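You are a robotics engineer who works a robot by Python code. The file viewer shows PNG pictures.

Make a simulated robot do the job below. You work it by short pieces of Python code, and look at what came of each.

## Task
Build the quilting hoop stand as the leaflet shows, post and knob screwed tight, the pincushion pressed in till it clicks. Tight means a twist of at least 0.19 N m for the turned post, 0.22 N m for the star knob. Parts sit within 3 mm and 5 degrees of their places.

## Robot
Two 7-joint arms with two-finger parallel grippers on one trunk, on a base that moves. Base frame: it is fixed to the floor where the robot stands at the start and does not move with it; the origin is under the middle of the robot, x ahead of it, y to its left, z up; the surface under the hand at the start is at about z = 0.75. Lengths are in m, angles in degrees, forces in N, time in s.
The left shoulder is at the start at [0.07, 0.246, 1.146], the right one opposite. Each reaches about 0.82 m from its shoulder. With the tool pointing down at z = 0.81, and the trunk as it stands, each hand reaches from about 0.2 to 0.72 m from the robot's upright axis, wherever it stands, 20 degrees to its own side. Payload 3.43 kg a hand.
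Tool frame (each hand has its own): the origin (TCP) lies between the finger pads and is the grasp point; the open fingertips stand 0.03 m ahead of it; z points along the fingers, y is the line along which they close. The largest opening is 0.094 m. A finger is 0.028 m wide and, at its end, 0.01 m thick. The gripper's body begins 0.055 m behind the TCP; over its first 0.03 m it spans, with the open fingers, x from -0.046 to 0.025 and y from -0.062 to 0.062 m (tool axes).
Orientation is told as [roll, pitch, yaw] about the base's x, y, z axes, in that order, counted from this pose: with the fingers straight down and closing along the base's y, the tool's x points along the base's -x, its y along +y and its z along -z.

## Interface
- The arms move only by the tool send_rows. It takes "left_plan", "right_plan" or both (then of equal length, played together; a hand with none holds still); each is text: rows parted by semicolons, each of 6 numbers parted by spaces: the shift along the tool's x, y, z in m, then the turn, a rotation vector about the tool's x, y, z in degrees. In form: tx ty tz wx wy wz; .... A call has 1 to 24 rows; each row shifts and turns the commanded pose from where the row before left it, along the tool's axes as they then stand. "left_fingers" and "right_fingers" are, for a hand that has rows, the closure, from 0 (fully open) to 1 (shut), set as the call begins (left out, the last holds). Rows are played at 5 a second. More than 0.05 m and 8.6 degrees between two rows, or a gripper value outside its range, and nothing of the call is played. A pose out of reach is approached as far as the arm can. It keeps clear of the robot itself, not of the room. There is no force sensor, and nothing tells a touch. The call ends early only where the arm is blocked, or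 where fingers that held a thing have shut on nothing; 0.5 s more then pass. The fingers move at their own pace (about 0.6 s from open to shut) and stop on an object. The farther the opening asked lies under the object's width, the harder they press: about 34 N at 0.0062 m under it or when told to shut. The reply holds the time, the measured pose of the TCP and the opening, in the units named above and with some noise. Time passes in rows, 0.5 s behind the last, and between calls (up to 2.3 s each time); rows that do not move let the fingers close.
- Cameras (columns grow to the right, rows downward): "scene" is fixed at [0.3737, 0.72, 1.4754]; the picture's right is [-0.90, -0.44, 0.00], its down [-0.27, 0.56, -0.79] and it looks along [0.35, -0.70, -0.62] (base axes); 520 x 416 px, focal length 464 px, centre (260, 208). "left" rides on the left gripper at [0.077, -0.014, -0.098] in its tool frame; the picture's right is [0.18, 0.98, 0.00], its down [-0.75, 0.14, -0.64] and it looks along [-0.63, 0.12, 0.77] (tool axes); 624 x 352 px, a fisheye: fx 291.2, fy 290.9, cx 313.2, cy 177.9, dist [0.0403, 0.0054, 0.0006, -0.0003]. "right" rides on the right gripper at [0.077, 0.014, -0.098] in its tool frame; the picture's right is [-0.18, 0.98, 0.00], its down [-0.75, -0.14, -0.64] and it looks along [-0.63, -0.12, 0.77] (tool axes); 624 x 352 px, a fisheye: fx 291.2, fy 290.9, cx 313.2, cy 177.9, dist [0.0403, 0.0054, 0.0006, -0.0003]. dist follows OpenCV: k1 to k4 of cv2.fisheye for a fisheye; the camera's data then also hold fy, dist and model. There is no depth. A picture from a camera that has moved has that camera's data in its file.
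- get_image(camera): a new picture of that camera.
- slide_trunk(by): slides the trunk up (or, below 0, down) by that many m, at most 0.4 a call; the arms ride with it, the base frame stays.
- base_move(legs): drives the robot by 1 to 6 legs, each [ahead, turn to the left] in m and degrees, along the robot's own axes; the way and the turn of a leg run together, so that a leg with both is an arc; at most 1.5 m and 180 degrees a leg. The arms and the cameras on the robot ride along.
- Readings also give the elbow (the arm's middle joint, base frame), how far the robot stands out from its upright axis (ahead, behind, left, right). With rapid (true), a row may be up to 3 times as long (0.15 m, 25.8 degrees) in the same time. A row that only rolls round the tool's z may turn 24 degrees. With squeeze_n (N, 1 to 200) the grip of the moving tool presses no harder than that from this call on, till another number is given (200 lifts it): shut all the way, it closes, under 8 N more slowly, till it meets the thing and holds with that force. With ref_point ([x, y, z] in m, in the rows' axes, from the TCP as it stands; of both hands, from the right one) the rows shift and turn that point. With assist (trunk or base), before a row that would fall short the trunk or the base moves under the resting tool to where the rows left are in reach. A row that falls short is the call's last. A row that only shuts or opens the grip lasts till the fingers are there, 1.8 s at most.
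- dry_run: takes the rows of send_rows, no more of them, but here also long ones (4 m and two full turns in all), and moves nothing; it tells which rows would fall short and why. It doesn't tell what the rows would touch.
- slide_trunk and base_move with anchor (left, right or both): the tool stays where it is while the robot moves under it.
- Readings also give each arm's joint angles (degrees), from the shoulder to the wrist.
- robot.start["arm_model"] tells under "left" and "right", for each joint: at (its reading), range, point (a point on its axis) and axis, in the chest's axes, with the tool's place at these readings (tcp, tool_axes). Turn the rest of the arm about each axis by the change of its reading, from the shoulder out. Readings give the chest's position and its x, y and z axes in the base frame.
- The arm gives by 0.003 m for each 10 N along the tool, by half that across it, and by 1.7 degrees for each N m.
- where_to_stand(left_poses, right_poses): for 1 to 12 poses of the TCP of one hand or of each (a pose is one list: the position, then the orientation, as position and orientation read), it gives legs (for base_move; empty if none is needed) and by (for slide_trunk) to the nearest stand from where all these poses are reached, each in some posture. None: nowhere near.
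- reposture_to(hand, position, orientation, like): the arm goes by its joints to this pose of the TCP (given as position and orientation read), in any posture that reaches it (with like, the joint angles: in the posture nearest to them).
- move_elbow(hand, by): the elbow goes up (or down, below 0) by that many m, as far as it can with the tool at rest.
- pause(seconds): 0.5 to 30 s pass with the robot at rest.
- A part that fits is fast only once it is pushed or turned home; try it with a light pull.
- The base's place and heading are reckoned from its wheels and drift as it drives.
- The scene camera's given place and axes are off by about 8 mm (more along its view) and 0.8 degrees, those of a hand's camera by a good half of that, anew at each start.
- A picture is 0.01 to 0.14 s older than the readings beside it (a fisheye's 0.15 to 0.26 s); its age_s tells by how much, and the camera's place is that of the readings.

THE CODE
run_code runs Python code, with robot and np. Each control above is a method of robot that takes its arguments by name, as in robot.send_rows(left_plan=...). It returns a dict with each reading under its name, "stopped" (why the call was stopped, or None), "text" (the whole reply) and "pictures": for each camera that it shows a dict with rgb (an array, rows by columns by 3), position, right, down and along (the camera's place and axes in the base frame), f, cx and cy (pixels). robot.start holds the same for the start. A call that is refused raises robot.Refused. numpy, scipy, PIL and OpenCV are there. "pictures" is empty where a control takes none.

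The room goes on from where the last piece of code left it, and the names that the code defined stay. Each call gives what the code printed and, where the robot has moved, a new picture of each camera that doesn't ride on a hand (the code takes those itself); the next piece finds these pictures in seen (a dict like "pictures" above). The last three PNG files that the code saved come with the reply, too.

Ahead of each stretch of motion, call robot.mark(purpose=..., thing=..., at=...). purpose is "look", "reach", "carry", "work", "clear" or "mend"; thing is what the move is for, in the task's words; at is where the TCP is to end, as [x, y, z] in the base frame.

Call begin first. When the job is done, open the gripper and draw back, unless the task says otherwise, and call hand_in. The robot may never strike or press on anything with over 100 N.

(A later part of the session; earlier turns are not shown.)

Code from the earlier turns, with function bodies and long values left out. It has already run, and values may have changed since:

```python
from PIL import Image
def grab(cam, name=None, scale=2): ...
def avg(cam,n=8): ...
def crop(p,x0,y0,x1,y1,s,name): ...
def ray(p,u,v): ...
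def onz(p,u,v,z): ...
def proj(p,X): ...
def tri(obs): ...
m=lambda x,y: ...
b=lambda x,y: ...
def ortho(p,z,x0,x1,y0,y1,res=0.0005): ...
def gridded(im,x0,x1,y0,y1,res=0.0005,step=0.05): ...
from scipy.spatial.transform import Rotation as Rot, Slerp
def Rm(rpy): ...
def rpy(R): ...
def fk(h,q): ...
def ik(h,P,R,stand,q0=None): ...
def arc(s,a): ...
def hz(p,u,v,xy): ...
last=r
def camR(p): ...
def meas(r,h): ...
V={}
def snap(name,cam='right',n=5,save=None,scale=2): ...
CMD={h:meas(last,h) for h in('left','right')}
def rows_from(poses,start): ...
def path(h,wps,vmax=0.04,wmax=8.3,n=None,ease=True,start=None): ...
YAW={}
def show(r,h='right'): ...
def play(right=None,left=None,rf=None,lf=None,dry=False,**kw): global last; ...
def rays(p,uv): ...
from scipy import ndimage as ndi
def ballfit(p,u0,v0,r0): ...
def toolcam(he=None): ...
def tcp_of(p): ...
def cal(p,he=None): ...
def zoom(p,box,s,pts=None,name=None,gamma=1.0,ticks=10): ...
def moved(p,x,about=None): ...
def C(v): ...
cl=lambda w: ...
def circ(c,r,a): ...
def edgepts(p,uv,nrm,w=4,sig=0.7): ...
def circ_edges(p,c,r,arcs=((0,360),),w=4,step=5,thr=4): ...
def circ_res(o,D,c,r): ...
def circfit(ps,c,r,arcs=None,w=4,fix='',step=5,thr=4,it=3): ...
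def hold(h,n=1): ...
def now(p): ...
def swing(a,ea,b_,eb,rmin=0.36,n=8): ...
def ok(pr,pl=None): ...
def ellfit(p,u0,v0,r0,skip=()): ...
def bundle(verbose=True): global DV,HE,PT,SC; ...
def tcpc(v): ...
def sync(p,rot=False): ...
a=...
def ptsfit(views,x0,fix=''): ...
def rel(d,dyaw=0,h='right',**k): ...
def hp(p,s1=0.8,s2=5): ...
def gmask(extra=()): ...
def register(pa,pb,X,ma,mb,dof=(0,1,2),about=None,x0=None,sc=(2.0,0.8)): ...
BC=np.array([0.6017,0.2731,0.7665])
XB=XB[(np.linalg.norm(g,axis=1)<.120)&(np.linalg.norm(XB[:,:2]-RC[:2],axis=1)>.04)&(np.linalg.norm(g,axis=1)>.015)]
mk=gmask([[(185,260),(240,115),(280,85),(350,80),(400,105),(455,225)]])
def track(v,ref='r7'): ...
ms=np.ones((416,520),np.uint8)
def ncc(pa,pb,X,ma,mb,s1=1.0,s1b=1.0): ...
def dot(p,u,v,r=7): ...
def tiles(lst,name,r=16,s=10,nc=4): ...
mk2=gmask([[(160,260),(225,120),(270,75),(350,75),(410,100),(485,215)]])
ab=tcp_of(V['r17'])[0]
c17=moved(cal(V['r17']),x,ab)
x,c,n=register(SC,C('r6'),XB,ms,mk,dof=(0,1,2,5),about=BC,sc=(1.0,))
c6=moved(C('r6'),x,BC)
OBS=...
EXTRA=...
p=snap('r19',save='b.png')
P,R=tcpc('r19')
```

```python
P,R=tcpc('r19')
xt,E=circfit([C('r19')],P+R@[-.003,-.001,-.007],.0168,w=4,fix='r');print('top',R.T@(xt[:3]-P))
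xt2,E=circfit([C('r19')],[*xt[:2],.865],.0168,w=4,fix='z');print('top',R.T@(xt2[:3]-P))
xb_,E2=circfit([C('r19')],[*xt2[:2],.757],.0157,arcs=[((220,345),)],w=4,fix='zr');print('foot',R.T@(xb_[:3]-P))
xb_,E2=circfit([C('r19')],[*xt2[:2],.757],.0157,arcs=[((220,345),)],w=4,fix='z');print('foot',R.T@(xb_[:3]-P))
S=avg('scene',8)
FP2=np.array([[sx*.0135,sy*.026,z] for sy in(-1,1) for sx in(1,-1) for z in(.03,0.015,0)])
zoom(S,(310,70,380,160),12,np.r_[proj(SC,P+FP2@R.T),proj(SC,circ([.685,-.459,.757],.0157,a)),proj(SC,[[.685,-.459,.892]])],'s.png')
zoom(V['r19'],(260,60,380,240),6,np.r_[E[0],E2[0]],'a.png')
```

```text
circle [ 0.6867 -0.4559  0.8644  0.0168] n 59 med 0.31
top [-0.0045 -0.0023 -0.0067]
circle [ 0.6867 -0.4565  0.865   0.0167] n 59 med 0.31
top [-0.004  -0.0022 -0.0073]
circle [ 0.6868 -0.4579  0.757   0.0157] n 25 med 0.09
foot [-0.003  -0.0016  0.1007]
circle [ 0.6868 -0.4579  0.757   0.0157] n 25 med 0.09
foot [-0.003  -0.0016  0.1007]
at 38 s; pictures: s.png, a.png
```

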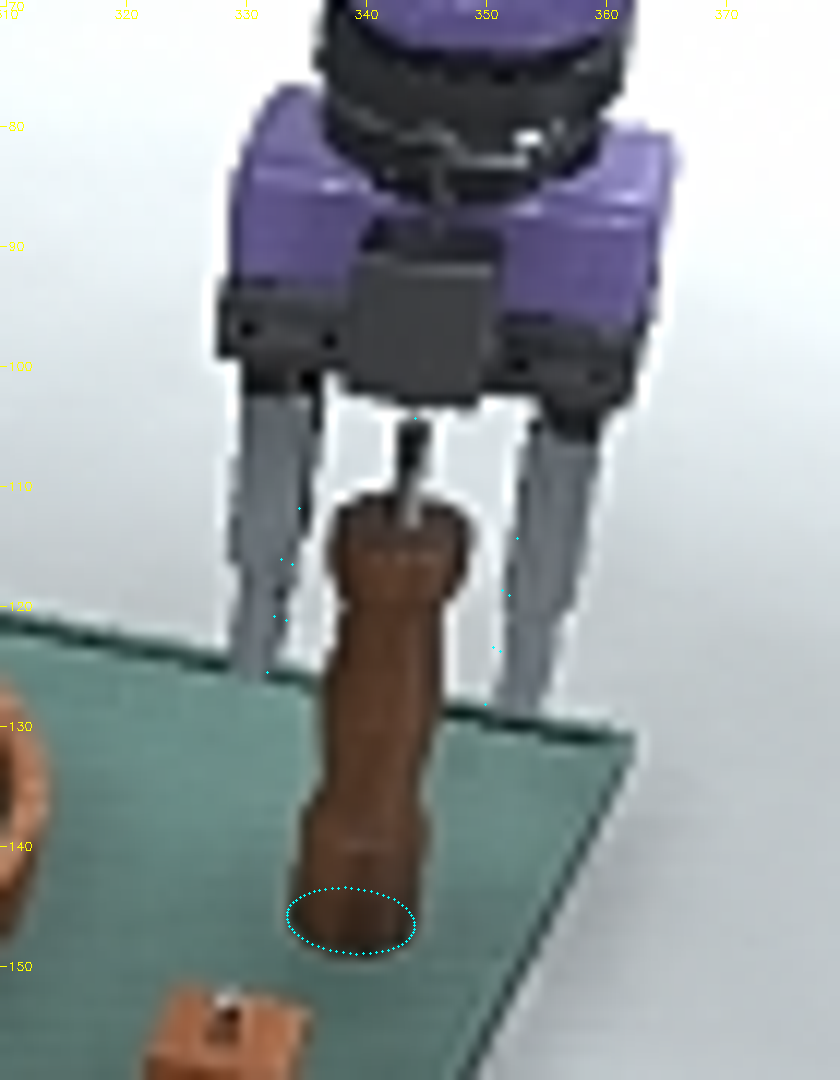

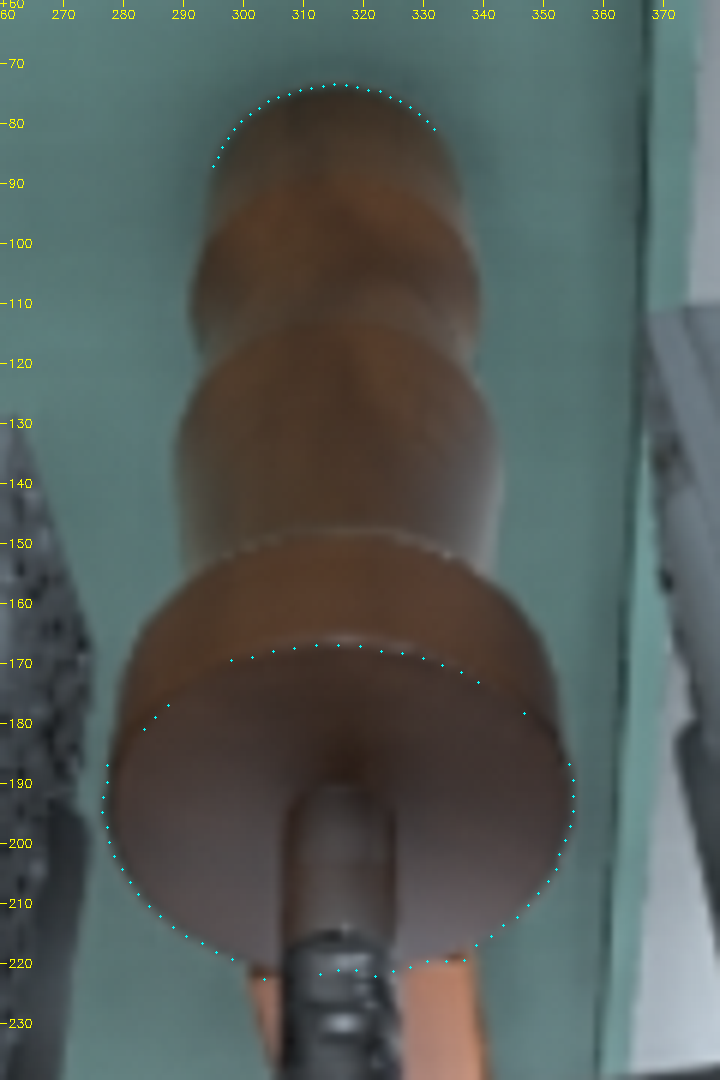

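```python
robot.mark(purpose='reach',thing='turned post',at=[0.686,-0.458,0.853])
play(rel([.0014,.0036,-.004],ease=False))
p=snap('r20');now(p)
def postin(v,ztop,yaw):
    P,R=tcpc(v)
    xt,E=circfit([C(v)],P+R@[0,0,ztop],.0168,arcs=[((yaw+130,yaw+230),(yaw-55,yaw-18),(yaw+18,yaw+55))],w=5,fix='zr');
    xb_,E2=circfit([C(v)],P+R@[0,0,ztop+.108],.0157,arcs=[((yaw+120,yaw+245),)],w=4,fix='zr');print('top',R.T@(xt[:3]-P),'foot',R.T@(xb_[:3]-P));return np.r_[E[0],E2[0]]
postin('r20',-.0113,100)
play(hold('right'),rf=1.0)
p=snap('r21');now(p);e=postin('r21',-.0113,100)
zoom(p,(230,60,420,260),6,e,'a.png')
```

```text
t 38.3 right pos [ 0.6876 -0.4551  0.8526] ori [0.0, 0.1, 100.1] open 0.0521 q [155.8, 52.2, -78.0, 88.4, 35.4, -45.5, -151.7] | cmd [ 0.6851 -0.4549  0.851 ] [  0.   0. 100.] err mm [ 2.5 -0.2  1.6] stopped None
tcp by cam [ 0.6857 -0.4568  0.8531] [ -0.12   0.23 100.04] dev mm [ 0.6 -1.9  2.1] dev deg [-0.2  -0.16  0.04]
circle [ 0.6865 -0.4569  0.8644  0.0168] n 26 med 0.28
circle [ 0.6858 -0.4577  0.7564  0.0157] n 25 med 0.1
top [ 0.0003 -0.0008 -0.0113] foot [0.0005 0.0003 0.0967]
t 39.3 right pos [ 0.6876 -0.4552  0.8524] ori [0.0, 0.0, 100.0] open 0.0329 q [155.7, 52.2, -77.9, 88.3, 35.3, -45.6, -151.6] | cmd [ 0.6851 -0.4549  0.851 ] [  0.   0. 100.] err mm [ 2.5 -0.3  1.4] stopped None
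tcp by cam [ 0.6857 -0.457   0.8529] [ -0.09   0.21 100.02] dev mm [ 0.6 -2.1  1.9] dev deg [-0.19 -0.13  0.02]
circle [ 0.6869 -0.4566  0.8642  0.0168] n 32 med 0.23
circle [ 0.6849 -0.4587  0.7562  0.0157] n 25 med 0.1
top [-0.0001 -0.0013 -0.0113] foot [0.0012 0.0012 0.0967]
at 39 s; pictures: scene, a.png
```

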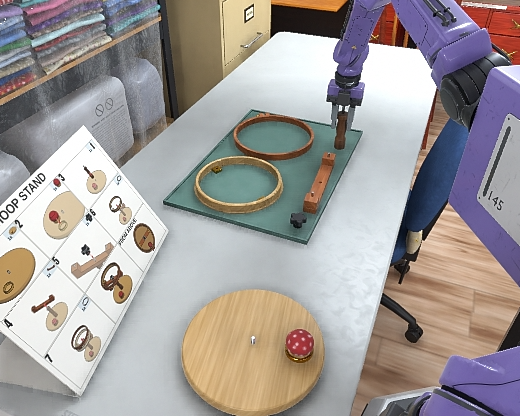

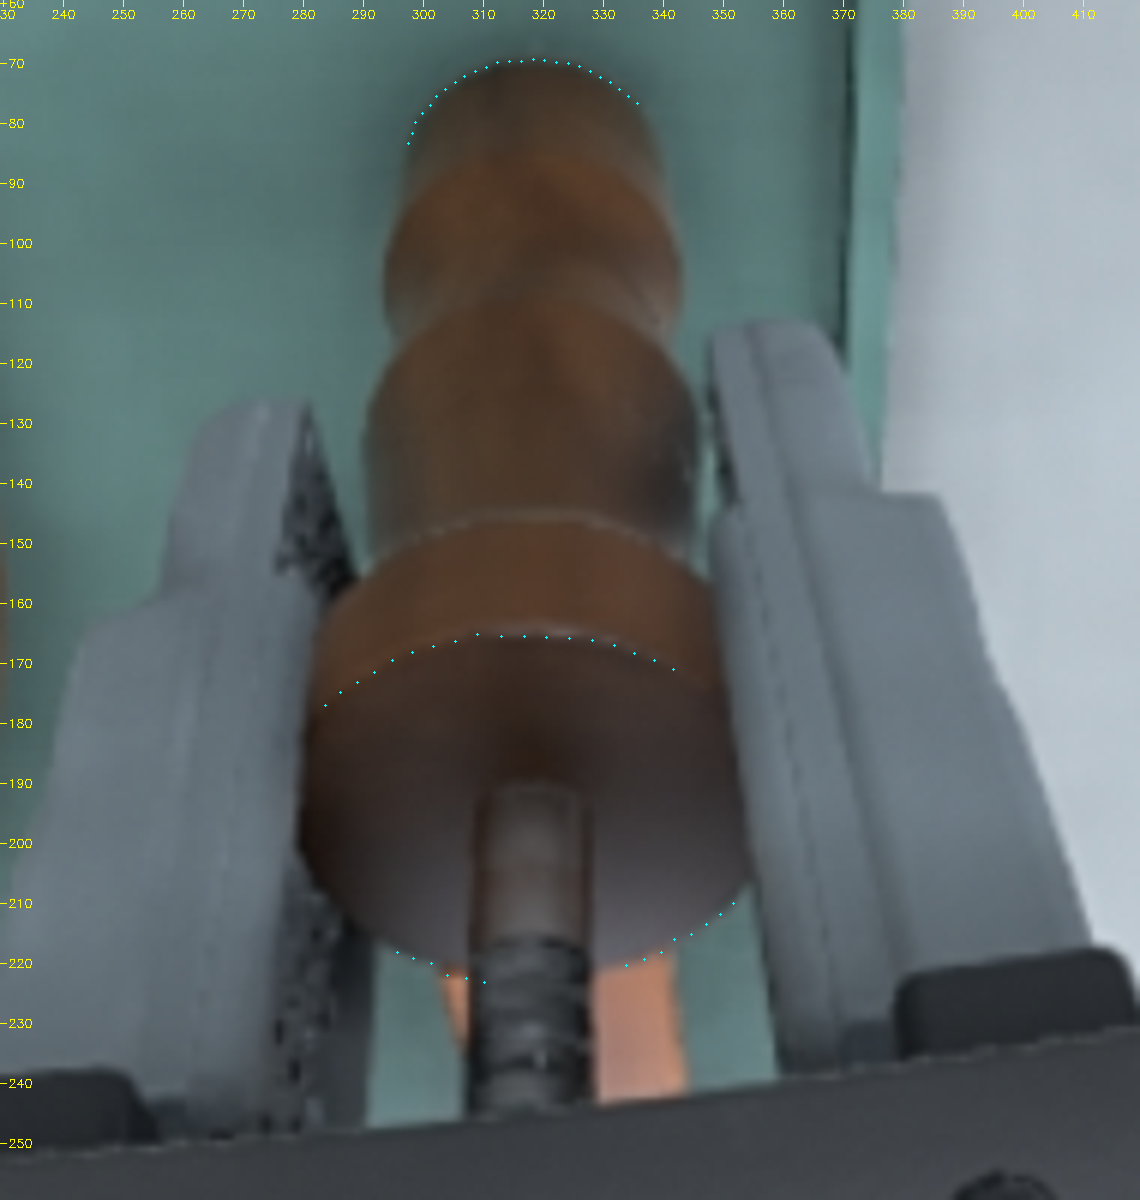

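```python
sync(V['r21'])
w=swing((0.686,-0.4565,0.955),(0,0,100),(0.5988,0.2726,0.95),(0,0,235),rmin=0.38)
ok(path('right',w+[((0.5988,0.2726,0.87),(0,0,235)),((0.5988,0.2726,0.865),(0,0,-80))],vmax=0.046))
pr=path('right',w,vmax=0.046)
if ok(pr):
    robot.mark(purpose='carry',thing='turned post',at=[0.5988,0.2726,0.878])
    play(pr);p=snap('r22',save='a.png');now(p);print(last['text'])
    S=avg('scene',8);zoom(S,(215,270,325,380),10,name='s.png')
```

```text
60 every row is in reach
20 every row is in reach
t 43.9 right pos [0.5977 0.2756 0.9495] ori [0.1, -0.2, -125.1] open 0.0329 q [143.2, -3.4, 23.0, 102.0, -2.6, -51.2, -151.7] | cmd [0.5988 0.2726 0.95  ] [   0.    0. -125.] err mm [-1.1  3.  -0.5] stopped None
tcp by cam [0.5966 0.2754 0.9489] [   0.03   -0.08 -125.01] dev mm [-2.2  2.8 -1.1] dev deg [-0.08  0.02 -0.01]
time: 43.9
left_position: [0.3394, 0.4512, 0.9287]
left_orientation: [-0.1, -15.0, -10.0]
left_opening: 0.0938
left_joint angles: [159.0, 21.2, 6.0, 137.6, -35.4, -18.5, -8.7]
left_elbow: [0.1011, 0.45, 1.3898]
right_position: [0.5977, 0.2756, 0.9495]
right_orientation: [0.1, -0.2, -125.1]
right_opening: 0.0329
right_joint angles: [143.2, -3.4, 23.0, 102.0, -2.6, -51.2, -151.7]
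right_elbow: [0.5008, 0.042, 1.3581]
right joints allow a turn about the tool's z of: [60.0, -100.0]
trunk travel left (down, up): [-0.726, 0.114]
robot x, y, heading: [0.1606, 0.0524, 37.4]
stands out: [0.584, 0.272, 0.413, 0.309]
chest position: [0.1597, 0.0534, 1.1475]
chest axes: [[0.7922, 0.6102, 0.0], [-0.6102, 0.7922, 0.0002], [0.0001, -0.0001, 1.0]]
at 44 s; pictures: scene, a.png, s.png
```

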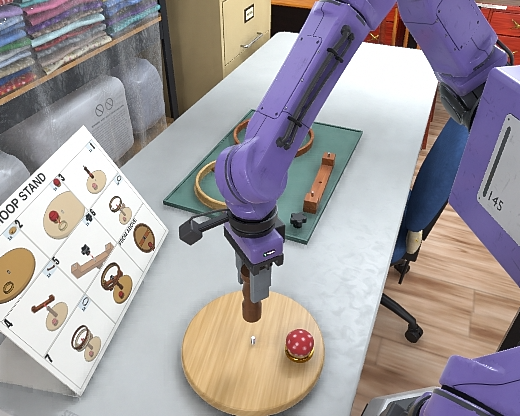

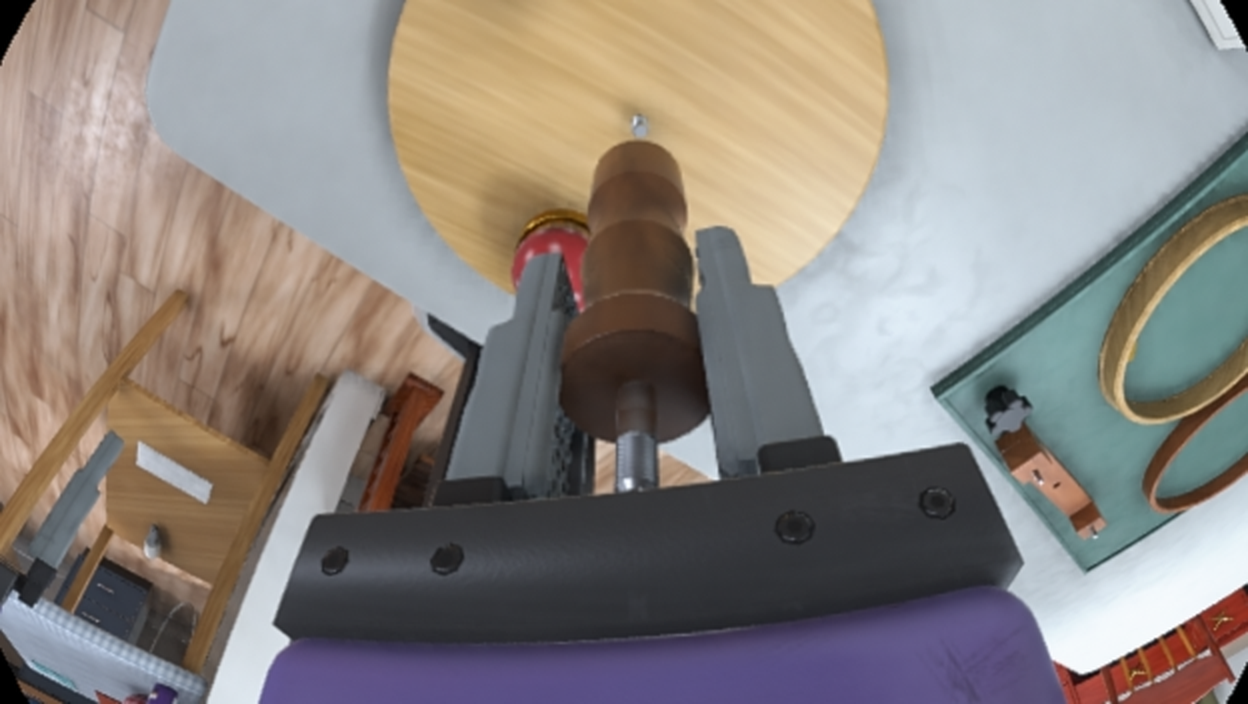

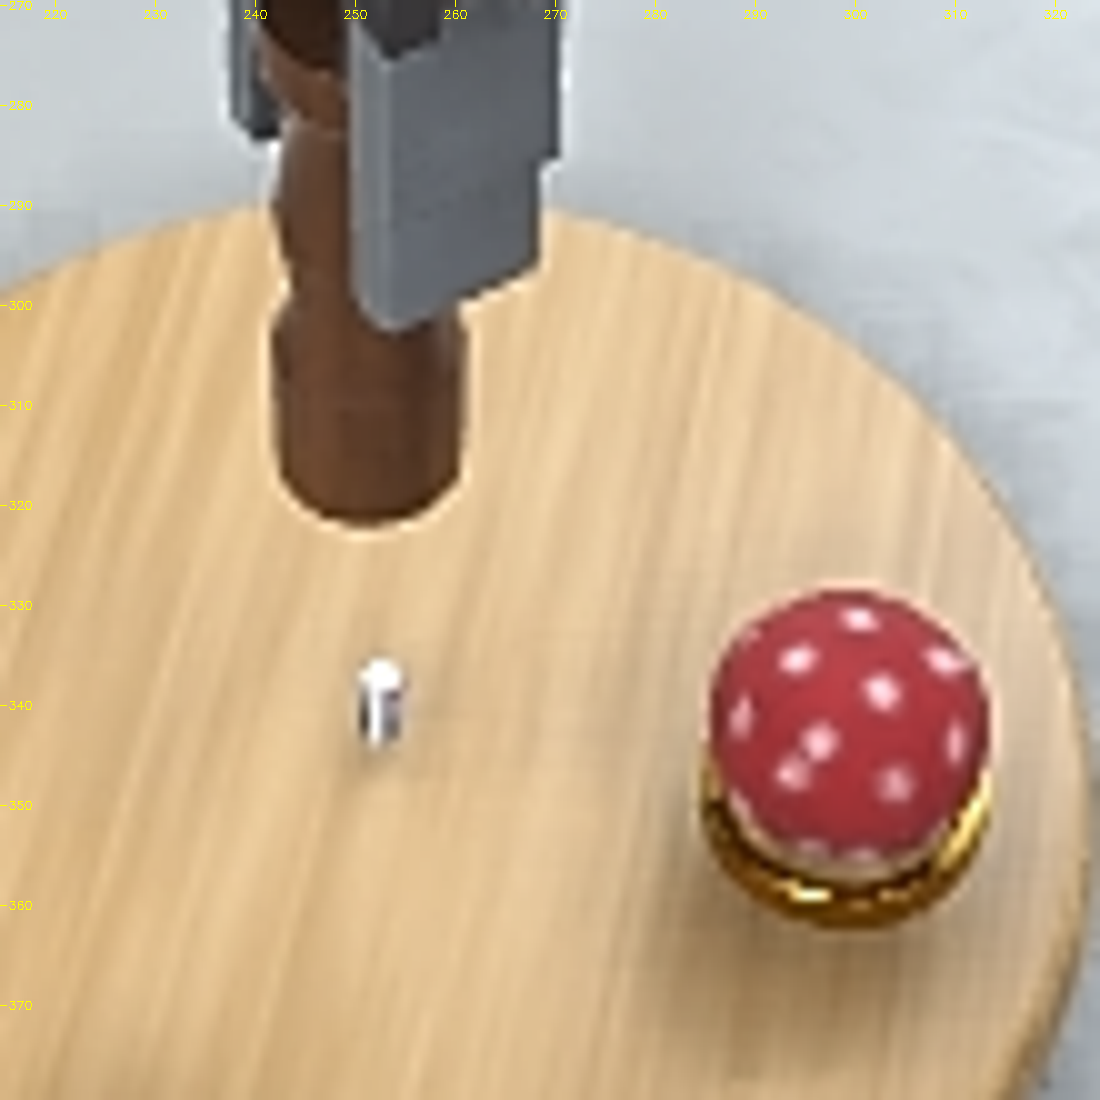

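```python
mk3=gmask([[(205,260),(250,105),(285,65),(345,65),(375,108),(425,225)]]);mk3[140:]=0
ab=tcp_of(V['r22'])[0];XB[:,2]=BC[2]=.7719
x,c,n=register(C('r6'),cal(V['r22']),XB,mk,mk3,dof=(0,1,2,5),about=ab,sc=(3,2,.9));c22=moved(cal(V['r22']),x,ab);print(x,c,n)
x,c,n=register(SC,cal(V['r22']),XB,ms,mk3,dof=(0,1,2,5),about=ab,sc=(3,2,.9));c22s=moved(cal(V['r22']),x,ab);print(x,c,n)
tiles([('r22',320,65.5),('r22',465.3,194),('r22',543,285),(S,251.5,314)],'a.png',s=12)
print(proj(c22,PT['bstud']),proj(c22s,PT['bstud']))
e=postin('r22',-.0113,235)
```

```text
[ 0.0025 -0.0034  0.0013  0.      0.     -0.0073] 0.79 7639
[ 0.0018 -0.0019  0.0018  0.      0.     -0.0036] 0.69 21322
[315.2641  62.7575] [316.9631  63.2296]
circle [0.5964 0.2759 0.9602 0.0168] n 32 med 0.25
circle [0.5982 0.2755 0.8522 0.0157] n 25 med 0.01
top [ 0.0003 -0.0005 -0.0113] foot [0.0011 0.0012 0.0967]
at 44 s; pictures: a.png
```

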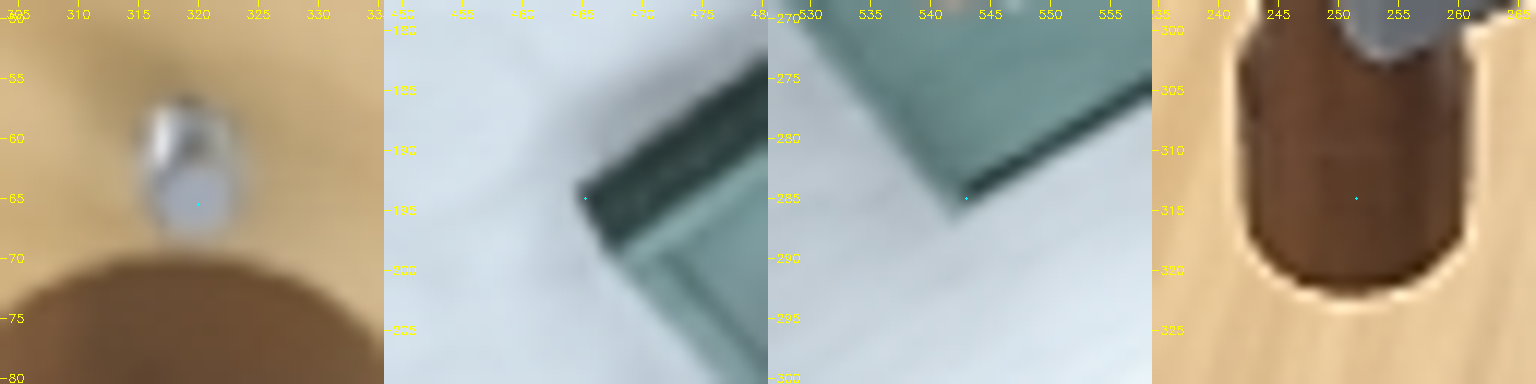

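```python
OBS=[(o[:4]+(1.5,)) if o[1] in('g0','g1','g2','g3') else o for o in OBS]
OBS+=[('r22','bstud',319.7,65.4),('r22','mb_nl',464.2,193.8),('r22','mc_nl',467.0,199.6),('r22','mc_nr',542.3,287.3)]
bundle()
P,R=tcpc('r22');print(P,rpy(R))
xf,E=circfit([C('r22'),dict(SC,rgb=S['rgb'])],P+R@[.001,.001,.0967],.0157,arcs=[((355,480),),((35,195),)],w=3)
print('foot in tool',R.T@(xf[:3]-P));st,e=tri([(C('r22'),319.7,65.4),(SC,252.5,336.6)]);print(st,e,'stud-foot',st-xf[:3])
```

```text
HE mm [ 5.7463 -1.5665 -0.9825] deg [ 0.0071  0.038  -0.1816] sd [0.4484 0.2655 1.0319] [0.0654 0.1061 0.0768] g [ 0.0135  0.0301  0.0247 -0.063   0.0386  0.0212] cost 32.456150452834294
ball [ 0.6993 -0.5147  0.7789] [0.5 0.7 1.5] [('r2', [-0.4, -0.9]), ('r3', [1.4, 0.0]), ('r4', [-0.6, 0.3]), ('r0', [-0.0, -0.8])]
ball6 [0.5123 0.2527 0.8725] [0.8 0.7 1.6] [('r6', [-0.1, 0.2]), ('s', [0.9, 0.6])]
bstud [0.5982 0.2719 0.7857] [0.5 0.5 1.2] [('r17', [0.1, 0.2]), ('r1', [-0.1, -0.3]), ('s', [0.2, 0.3]), ('r22', [0.2, 0.0])]
g0 [0.5211 0.2115 0.7725] [1.  0.8 1.9] [('r6', [-0.4, 0.0]), ('r17', [0.3, -0.1]), ('s', [-0.4, 0.0])]
g1 [0.6202 0.1815 0.7725] [1.8 1.  1.9] [('r6', [-0.4, -0.1]), ('r17', [0.3, 0.0]), ('s', [-0.1, 0.0])]
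g2 [0.6794 0.2409 0.7725] [2.2 1.1 1.9] [('r6', [-0.4, -0.2]), ('r17', [0.4, 0.2]), ('s', [0.1, -0.1])]
g3 [0.5112 0.3103 0.7725] [1.  1.3 1.9] [('r6', [-0.6, -0.1]), ('r17', [0.6, 0.0]), ('s', [-0.3, -0.3])]
lf_knob [0.9226 0.153  0.7937] [2.1 0.8 1.6] [('r17', [-0.4, 0.1]), ('r6', [0.5, 0.2]), ('s', [0.3, -0.2]), ('r0', [-0.5, -0.5])]
mb_nl [ 0.6159 -0.0283  0.7485] [0.6 1.  1.4] [('r6', [0.0, -0.5]), ('r0', [0.4, -0.1]), ('s', [-1.1, -0.1]), ('r22', [0.2, -0.0])]
mc_fl [ 0.9951 -0.0074  0.7597] [1.2 1.  1.3] [('r6', [-0.3, -0.4]), ('r1', [0.4, 0.7]), ('s', [0.2, -0.2])]
mc_fr [ 1.0265 -0.5539  0.7598] [1.2 1.1 1.3] [('r18', [-0.4, -0.2]), ('r1', [0.4, -0.0]), ('s', [0.1, 0.8])]
mc_nl [ 0.6155 -0.0295  0.7598] [0.6 0.9 1.2] [('r6', [0.4, 0.0]), ('r0', [-0.3, -0.7]), ('s', [0.1, -1.1]), ('r22', [0.1, -0.4])]
mc_nr [ 0.6482 -0.5777  0.7597] [0.6 0.7 1.3] [('r4', [-0.2, -0.9]), ('r3', [0.9, 1.2]), ('r2', [-0.9, 0.3]), ('r0', [0.6, 1.1]), ('s', [0.1, -0.0]), ('r22', [-0.7, -0.0])]
pstud [ 0.685  -0.4591  0.8919] [0.5 0.4 1.3] [('r2', [0.3, 0.1]), ('s', [-0.1, -0.8]), ('r3', [-0.7, -0.2]), ('r18', [-1.1, -0.8])]
tab_f [ 0.9456 -0.1893  0.7623] [1.4 1.1 2.3] [('r1', [0.0, -0.1]), ('s', [-0.2, -0.1])]
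yhole [ 0.6661 -0.2464  0.7689] [0.7 1.1 1.5] [('r0', [-0.8, 0.0]), ('s', [-0.3, 0.2]), ('r18', [0.3, 0.4])]
ypinL [ 0.6526 -0.153   0.8033] [1.1 1.4 1.4] [('r0', [0.4, 0.9]), ('s', [0.7, -0.0])]
ypinR [ 0.6791 -0.3387  0.8035] [0.7 1.1 1.4] [('r18', [0.0, -0.3]), ('s', [-0.3, 0.8])]
fing [ 1.5 -0.2  1.2  1.6 -0.3  0.7  0.1 -0.7  0.1  0.3 -0.1  0.  -0.1 -0.1  0.  -0.2]
{'r0': [6.5, 2.3, -0.1, -0.02, 0.01, 0.6], 'r1': [-0.0, 0.8, -0.1, 0.05, -0.01, 0.04], 'r17': [-0.2, 0.3, 0.2, 0.01, -0.01, 0.0], 'r18': [0.8, -1.3, -0.2, -0.03, -0.02, -0.02], 'r2': [-0.2, 0.4, -0.1, 0.03, 0.02, -0.02], 'r22': [0.1, -0.0, -0.1, 0.01, -0.01, -0.01], 'r3': [0.2, -0.0, 0.8, -0.04, -0.02, 0.02], 'r4': [-1.0, 0.3, -0.1, 0.02, 0.01, -0.02], 'r6': [0.0, -0.2, -0.2, 0.0, 0.01, -0.02], 's': [-4.6, -7.8, -1.7, 0.27, 0.45, 0.2]}
[0.5968 0.2754 0.9488] [   0.0292   -0.0626 -125.0146]
circle [0.5982 0.2754 0.8515 0.0158] n 57 med 0.06
foot in tool [0.0009 0.0012 0.0973]
[0.5983 0.2721 0.7864] [0.0, 0.0] stud-foot [ 0.0001 -0.0033 -0.0651]
at 44 s; pictures: none, as the robot has not moved
```

```python
STUD=np.array([0.5982,0.2720,0.786])
CMD['right']=(np.array([0.5968,0.2754,0.9488]),CMD['right'][1])
xB,E=circfit([C('r22')],[.5982,.272,.769],.125,arcs=[((110,200),(-80,0))],w=4,fix='z')
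robot.mark(purpose='carry',thing='turned post',at=[0.597,0.272,0.878])
play(rel([0,-.0034,-.060],vmax=0.02))
p=snap('r23');now(p);S=avg('scene',8)
P,R=tcpc('r23')
x2,E0=circfit([C('r23')],xB[:3],xB[3],arcs=[((100,190),(-70,10))],w=4,fix='r')
c23=moved(C('r23'),np.r_[xB[:3]-x2[:3],0,0,0])
xf,E=circfit([c23,dict(SC,rgb=S['rgb'])],P+R@[.001,.001,.0973],.0158,arcs=[((355,480),),((35,195),)],w=3,fix='r')
print('stud-foot',STUD-xf[:3],'hand only',STUD-(P+R@[.0009,.0012,.0973]+xB[:3]-x2[:3]))
zoom(p,(140,0,500,200),4,np.r_[E0[0],E[0]],'a.png',ticks=20);zoom(S,(225,300,285,360),14,E[1],name='s.png')
```

```text
circle [0.5984 0.2723 0.769  0.1254] n 31 med 0.19
t 45.5 right pos [0.5977 0.2704 0.8887] ori [0.1, -0.2, -125.2] open 0.0329 q [135.1, -3.9, 21.8, 101.5, -10.1, -42.9, -150.5] | cmd [0.5968 0.272  0.8888] [   0.    0. -125.] err mm [ 0.9 -1.6 -0.1] stopped None
tcp by cam [0.5972 0.2706 0.8889] [  -0.04   -0.12 -125.12] dev mm [ 0.4 -1.4  0.1] dev deg [-0.07  0.1  -0.12]
circle [0.5961 0.2718 0.7693 0.1254] n 29 med 0.1
circle [0.6005 0.2708 0.7902 0.0158] n 57 med 0.13
stud-foot [-0.0023  0.0012 -0.0042] hand only [-0.0026  0.001  -0.0053]
at 45 s; pictures: scene, a.png, s.png
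```

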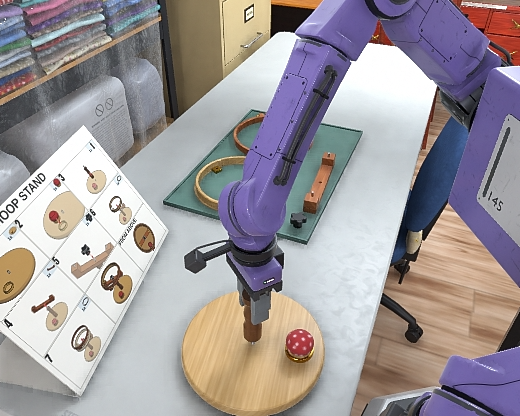

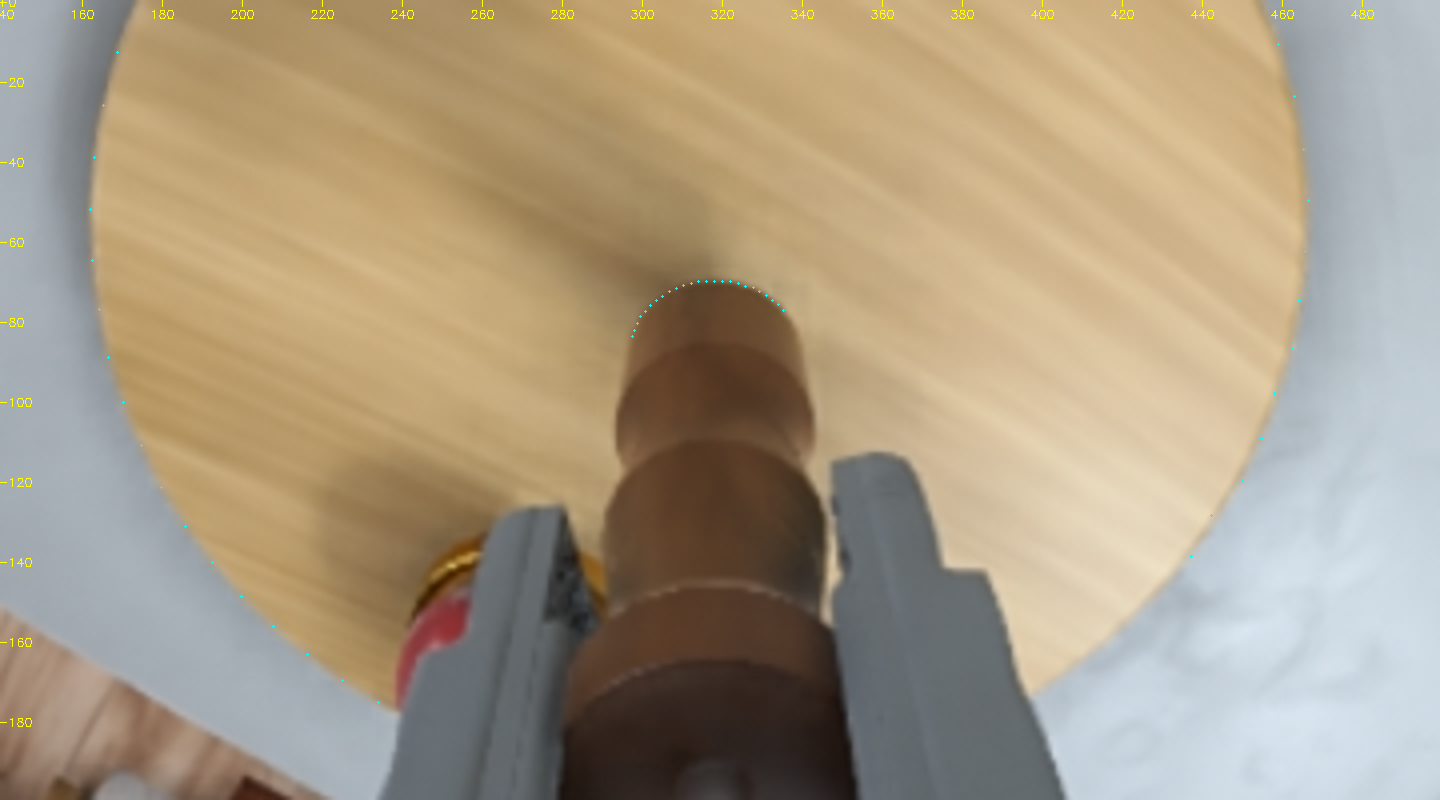

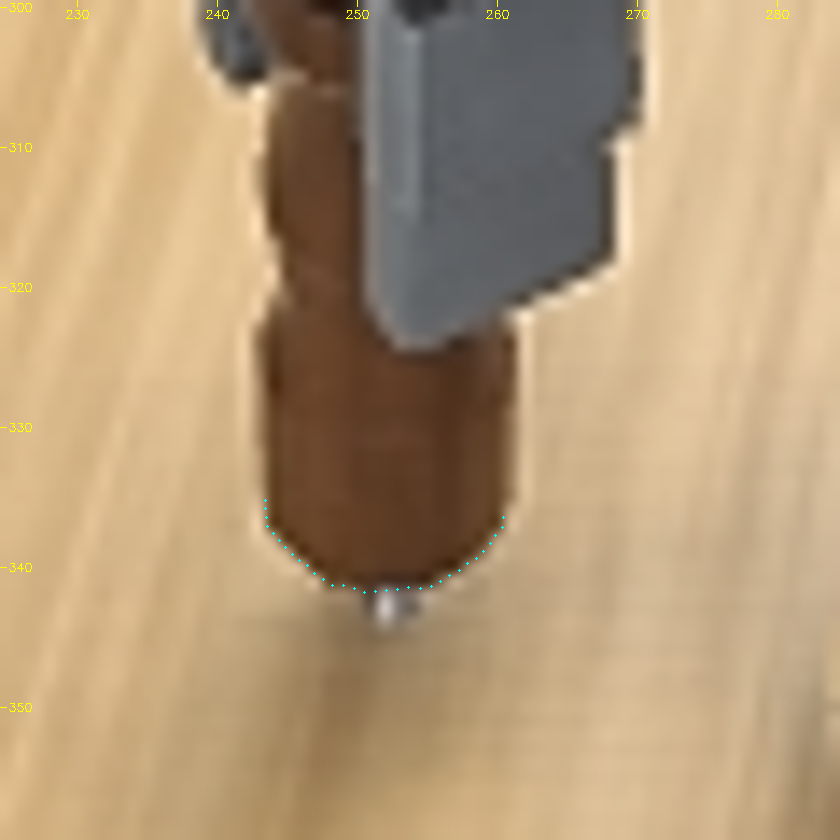

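```python
def footcheck(v,yaw=235,rough=None):
    global S
    p=snap(v);now(p);S=avg('scene',8);P,R=tcpc(v)
    x2,E0=circfit([C(v)],xB[:3],xB[3],arcs=[((yaw-135,yaw-50),(yaw+55,yaw+135))],w=4,fix='r')
    cc=moved(C(v),np.r_[xB[:3]-x2[:3],0,0,0])
    xf,E=circfit([cc,dict(SC,rgb=S['rgb'])],P+R@[.001,.001,.0973] if rough is None else rough,.0158,arcs=[((yaw+120,yaw+245),),((35,195),)],w=3,fix='r')
    print('foot',xf[:3],'stud-foot',STUD-xf[:3],'tcp rel base',P+xB[:3]-x2[:3])
    zoom(p,(140,0,500,260),3,np.r_[E0[0],E[0]],'a.png',ticks=20);zoom(S,(225,300,285,360),12,E[1],name='s.png');return xf
P0=CMD['right'][0].copy()
robot.mark(purpose='carry',thing='turned post',at=[0.597,0.272,0.878])
play(path('right',[(P0+[-.0022,.0012,-.001],(0,0,235)),(P0+[-.0022,.0012,-.009],(0,0,235))],vmax=0.0028,ease=False))
footcheck('r24')
```

```text
t 46.6 right pos [0.5963 0.2711 0.8791] ori [0.1, -0.2, -125.1] open 0.0329 q [133.8, -4.6, 21.5, 101.1, -10.7, -41.7, -150.5] | cmd [0.5946 0.2732 0.8798] [   0.    0. -125.] err mm [ 1.7 -2.1 -0.7] stopped None
tcp by cam [0.5973 0.2711 0.8794] [   0.07   -0.16 -124.98] dev mm [ 2.7 -2.1 -0.4] dev deg [-0.17  0.03  0.02]
circle [0.5993 0.2706 0.7681 0.1254] n 28 med 0.12
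circle [0.5978 0.2724 0.7823 0.0158] n 57 med 0.08
foot [0.5978 0.2724 0.7823] stud-foot [ 0.0004 -0.0004  0.0037] tcp rel base [0.5964 0.2727 0.8803]
at 47 s; pictures: scene, a.png, s.png
```

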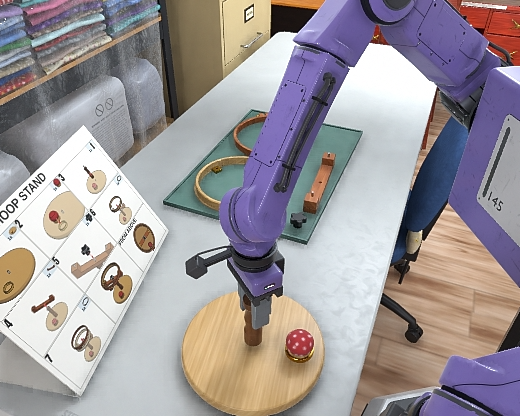

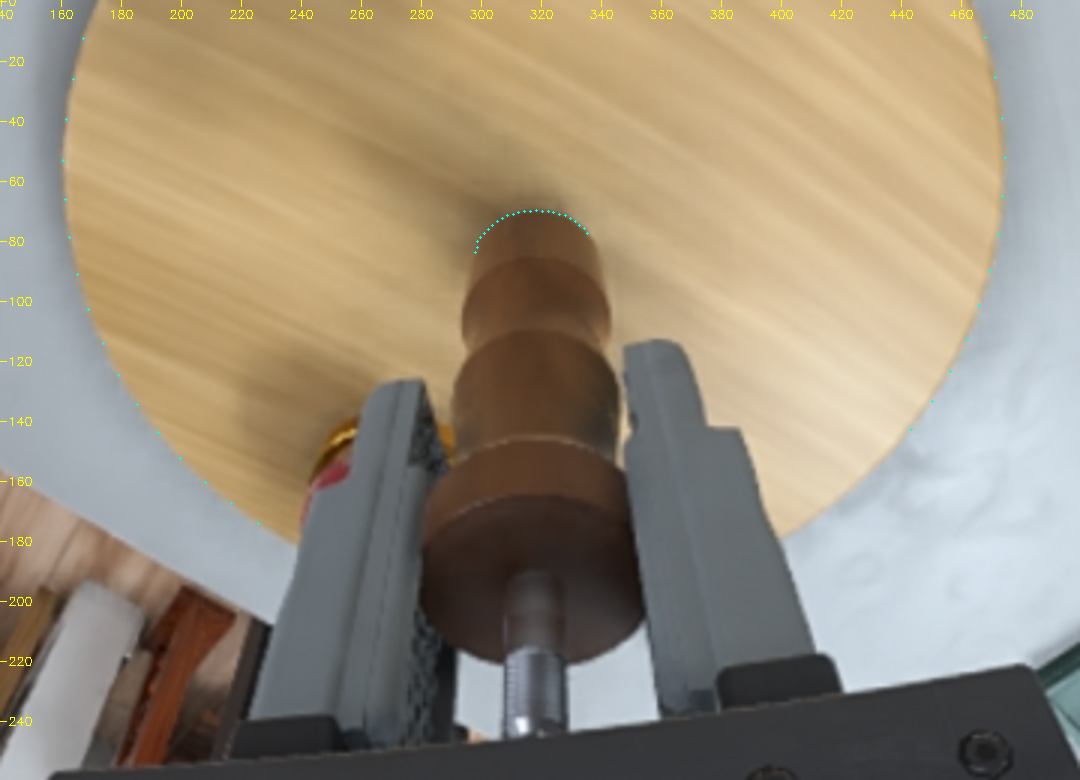

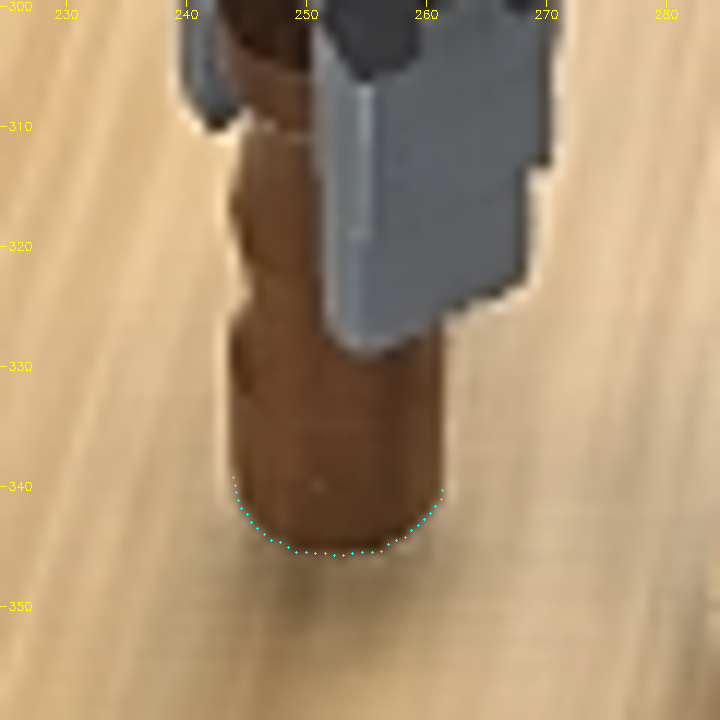

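```python
robot.mark(purpose='work',thing='turned post',at=[0.597,0.272,0.873])
play(rel([0.0005,0,-.007],vmax=0.003,ease=False))
footcheck('r25');print(last['text'])
def roll(deg,dz=0,step=24,dxy=(0,0)):
    n=int(np.ceil(abs(deg)/(step-0.05)));P,R=CMD['right'];y0=YAW['right']
    return [(P+np.r_[dxy,dz]*i/n,R@Rot.from_euler('z',deg*i/n,degrees=True).as_matrix()) for i in range(1,n+1)],y0-deg
ok(roll(310));ok(roll(200,-.001,8.5))
```

```text
t 47.4 right pos [0.5978 0.2704 0.8735] ori [0.0, -0.3, -125.0] open 0.0327 q [132.9, -4.6, 21.3, 100.7, -11.1, -41.1, -150.6] | cmd [0.5951 0.2732 0.8728] [   0.    0. -125.] err mm [ 2.7 -2.8  0.7] stopped None
tcp by cam [0.5982 0.2706 0.8736] [  -0.02   -0.03 -125.17] dev mm [ 3.1 -2.6  0.8] dev deg [-0.01  0.03 -0.17]
circle [0.5987 0.2709 0.7688 0.1254] n 28 med 0.1
circle [0.5984 0.2726 0.7766 0.0158] n 57 med 0.09
foot [0.5984 0.2726 0.7766] stud-foot [-0.0002 -0.0006  0.0094] tcp rel base [0.5978 0.2719 0.8738]
time: 47.4
left_position: [0.3406, 0.451, 0.9284]
left_orientation: [0.0, -15.0, -10.1]
left_opening: 0.0938
left_joint angles: [159.1, 21.3, 6.0, 137.6, -35.3, -18.7, -8.7]
left_elbow: [0.1002, 0.451, 1.3901]
right_position: [0.5978, 0.2704, 0.8735]
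right_orientation: [0.0, -0.3, -125.0]
right_opening: 0.0327
right_joint angles: [132.9, -4.6, 21.3, 100.7, -11.1, -41.1, -150.6]
right_elbow: [0.5284, 0.066, 1.3225]
right joints allow a turn about the tool's z of: [60.0, -60.0]
trunk travel left (down, up): [-0.726, 0.114]
robot x, y, heading: [0.1606, 0.0524, 37.4]
stands out: [0.582, 0.272, 0.413, 0.309]
chest position: [0.1602, 0.052, 1.1455]
chest axes: [[0.7924, 0.61, 0.0003], [-0.61, 0.7924, 0.0008], [0.0003, -0.0008, 1.0]]
13 every row is in reach
24 every row is in reach
at 47 s; pictures: scene, a.png, s.png
```

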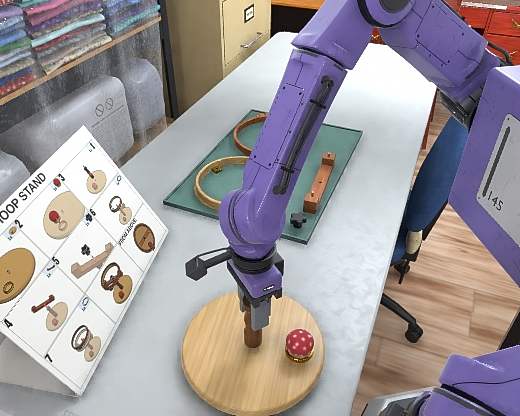

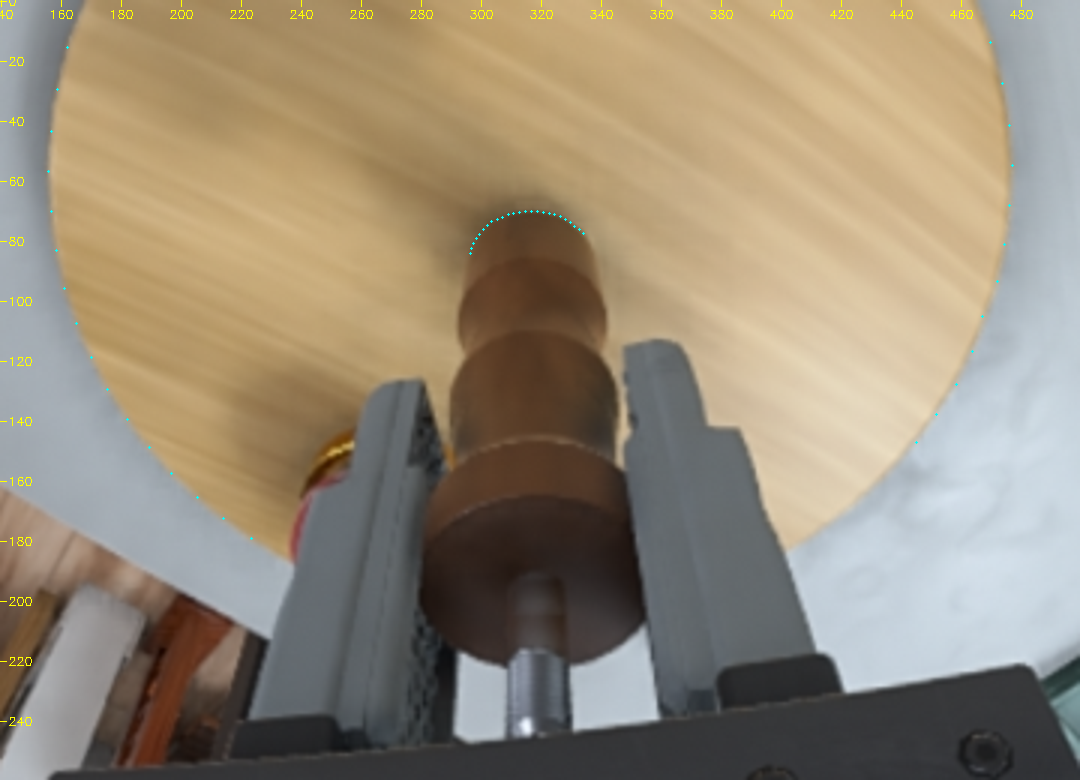

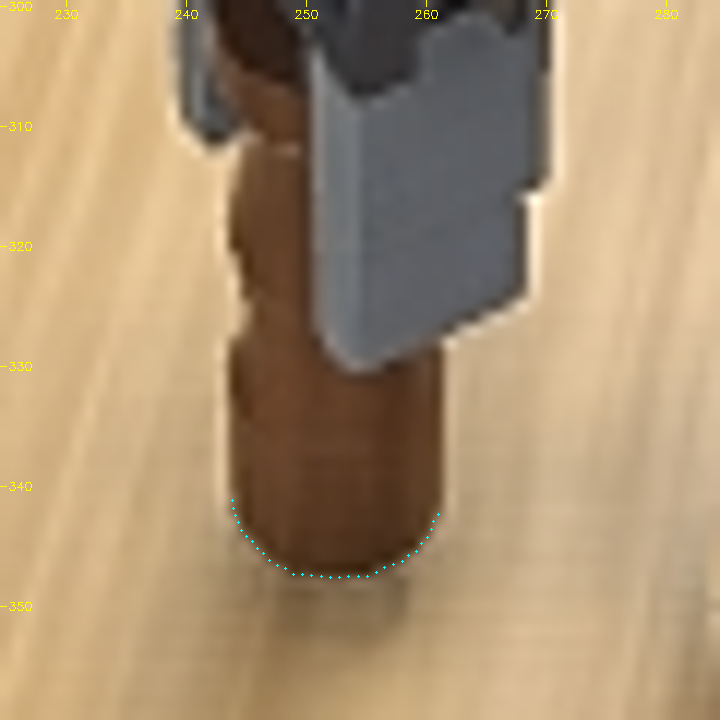

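```python
def screw(deg,dz=0,dxy=(0,0),step=24):
    P,R=CMD['right'];y0=YAW['right'];P=P+np.r_[dxy,dz];sg=np.sign(deg);rem=abs(deg)-16;n=int(np.ceil(rem/(step-.05)))
    an=np.r_[8,8+rem*np.arange(1,n+1)/n,abs(deg)]*sg
    return [(P,R@Rot.from_euler('z',x,degrees=True).as_matrix()) for x in an],y0-deg
def basecheck(S):
    d=np.array([dot(S,*q,r=2) for q in((302.5,338.7),(296.3,343.6),(294.2,335.4))]);print('cushion dots',d.ravel().round(2))
basecheck(S)
robot.mark(purpose='work',thing='turned post',at=[0.598,0.272,0.870])
play(screw(110,-.001,(.0003,0)),rf=1.0,squeeze_n=9)
footcheck('r26',YAW['right']);basecheck(S)
```

```text
cushion dots [302.71 338.7  296.45 343.9  294.3  335.51]
t 49.0 right pos [0.5976 0.2734 0.873 ] ori [-0.2, 0.2, 125.1] open 0.0333 q [135.7, -13.9, 15.1, 100.6, 7.9, -38.7, -55.4] | cmd [0.5954 0.2732 0.8718] [  0.   0. 125.] err mm [2.2 0.2 1.2] stopped None
tcp by cam [0.5965 0.2727 0.8723] [ -0.19   0.27 125.11] dev mm [ 1.1 -0.5  0.5] dev deg [-0.11 -0.31  0.11]
circle [0.5973 0.2723 0.768  0.1254] n 27 med 0.17
circle [0.5982 0.2725 0.7766 0.0158] n 57 med 0.09
foot [0.5982 0.2725 0.7766] stud-foot [-0.     -0.0005  0.0094] tcp rel base [0.5976 0.2726 0.8733]
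cushion dots [302.71 338.71 296.45 343.9  294.3  335.51]
at 49 s; pictures: scene, a.png, s.png
```

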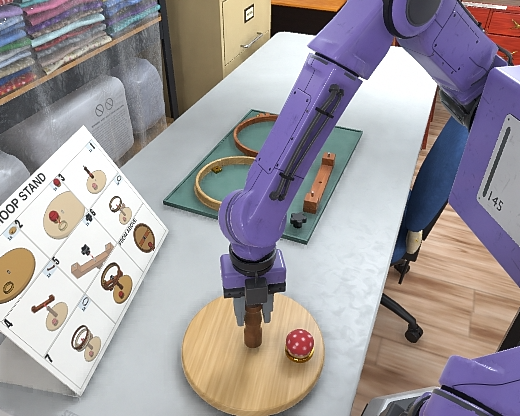

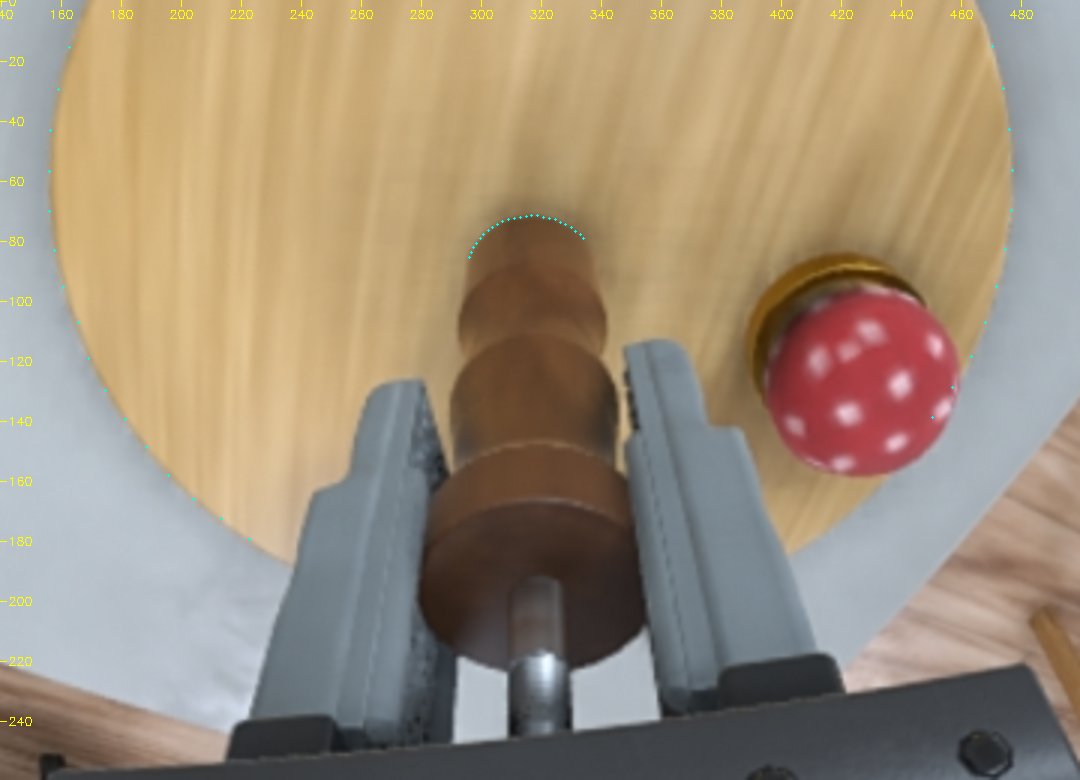

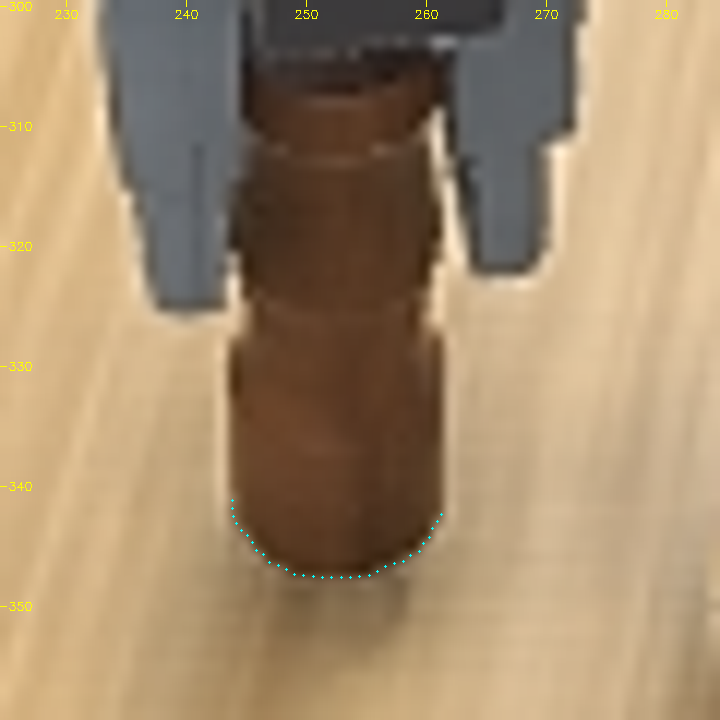

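```python
def enh(p,box,s=6,k=900):
    g=np.log(p['rgb'][...,0].astype(float)+8);g=ndi.gaussian_filter(g,.8)-ndi.gaussian_filter(g,4);im=np.clip(128+k*g,0,255).astype(np.uint8)
    return zoom(dict(rgb=np.dstack([im]*3)),box,s)
Image.fromarray(np.hstack([enh(V[v],(275,60,360,230),6,2000) for v in('r21','r25','r26')])).save('a.png')
S26=S
```

```text
at 49 s; pictures: a.png
```

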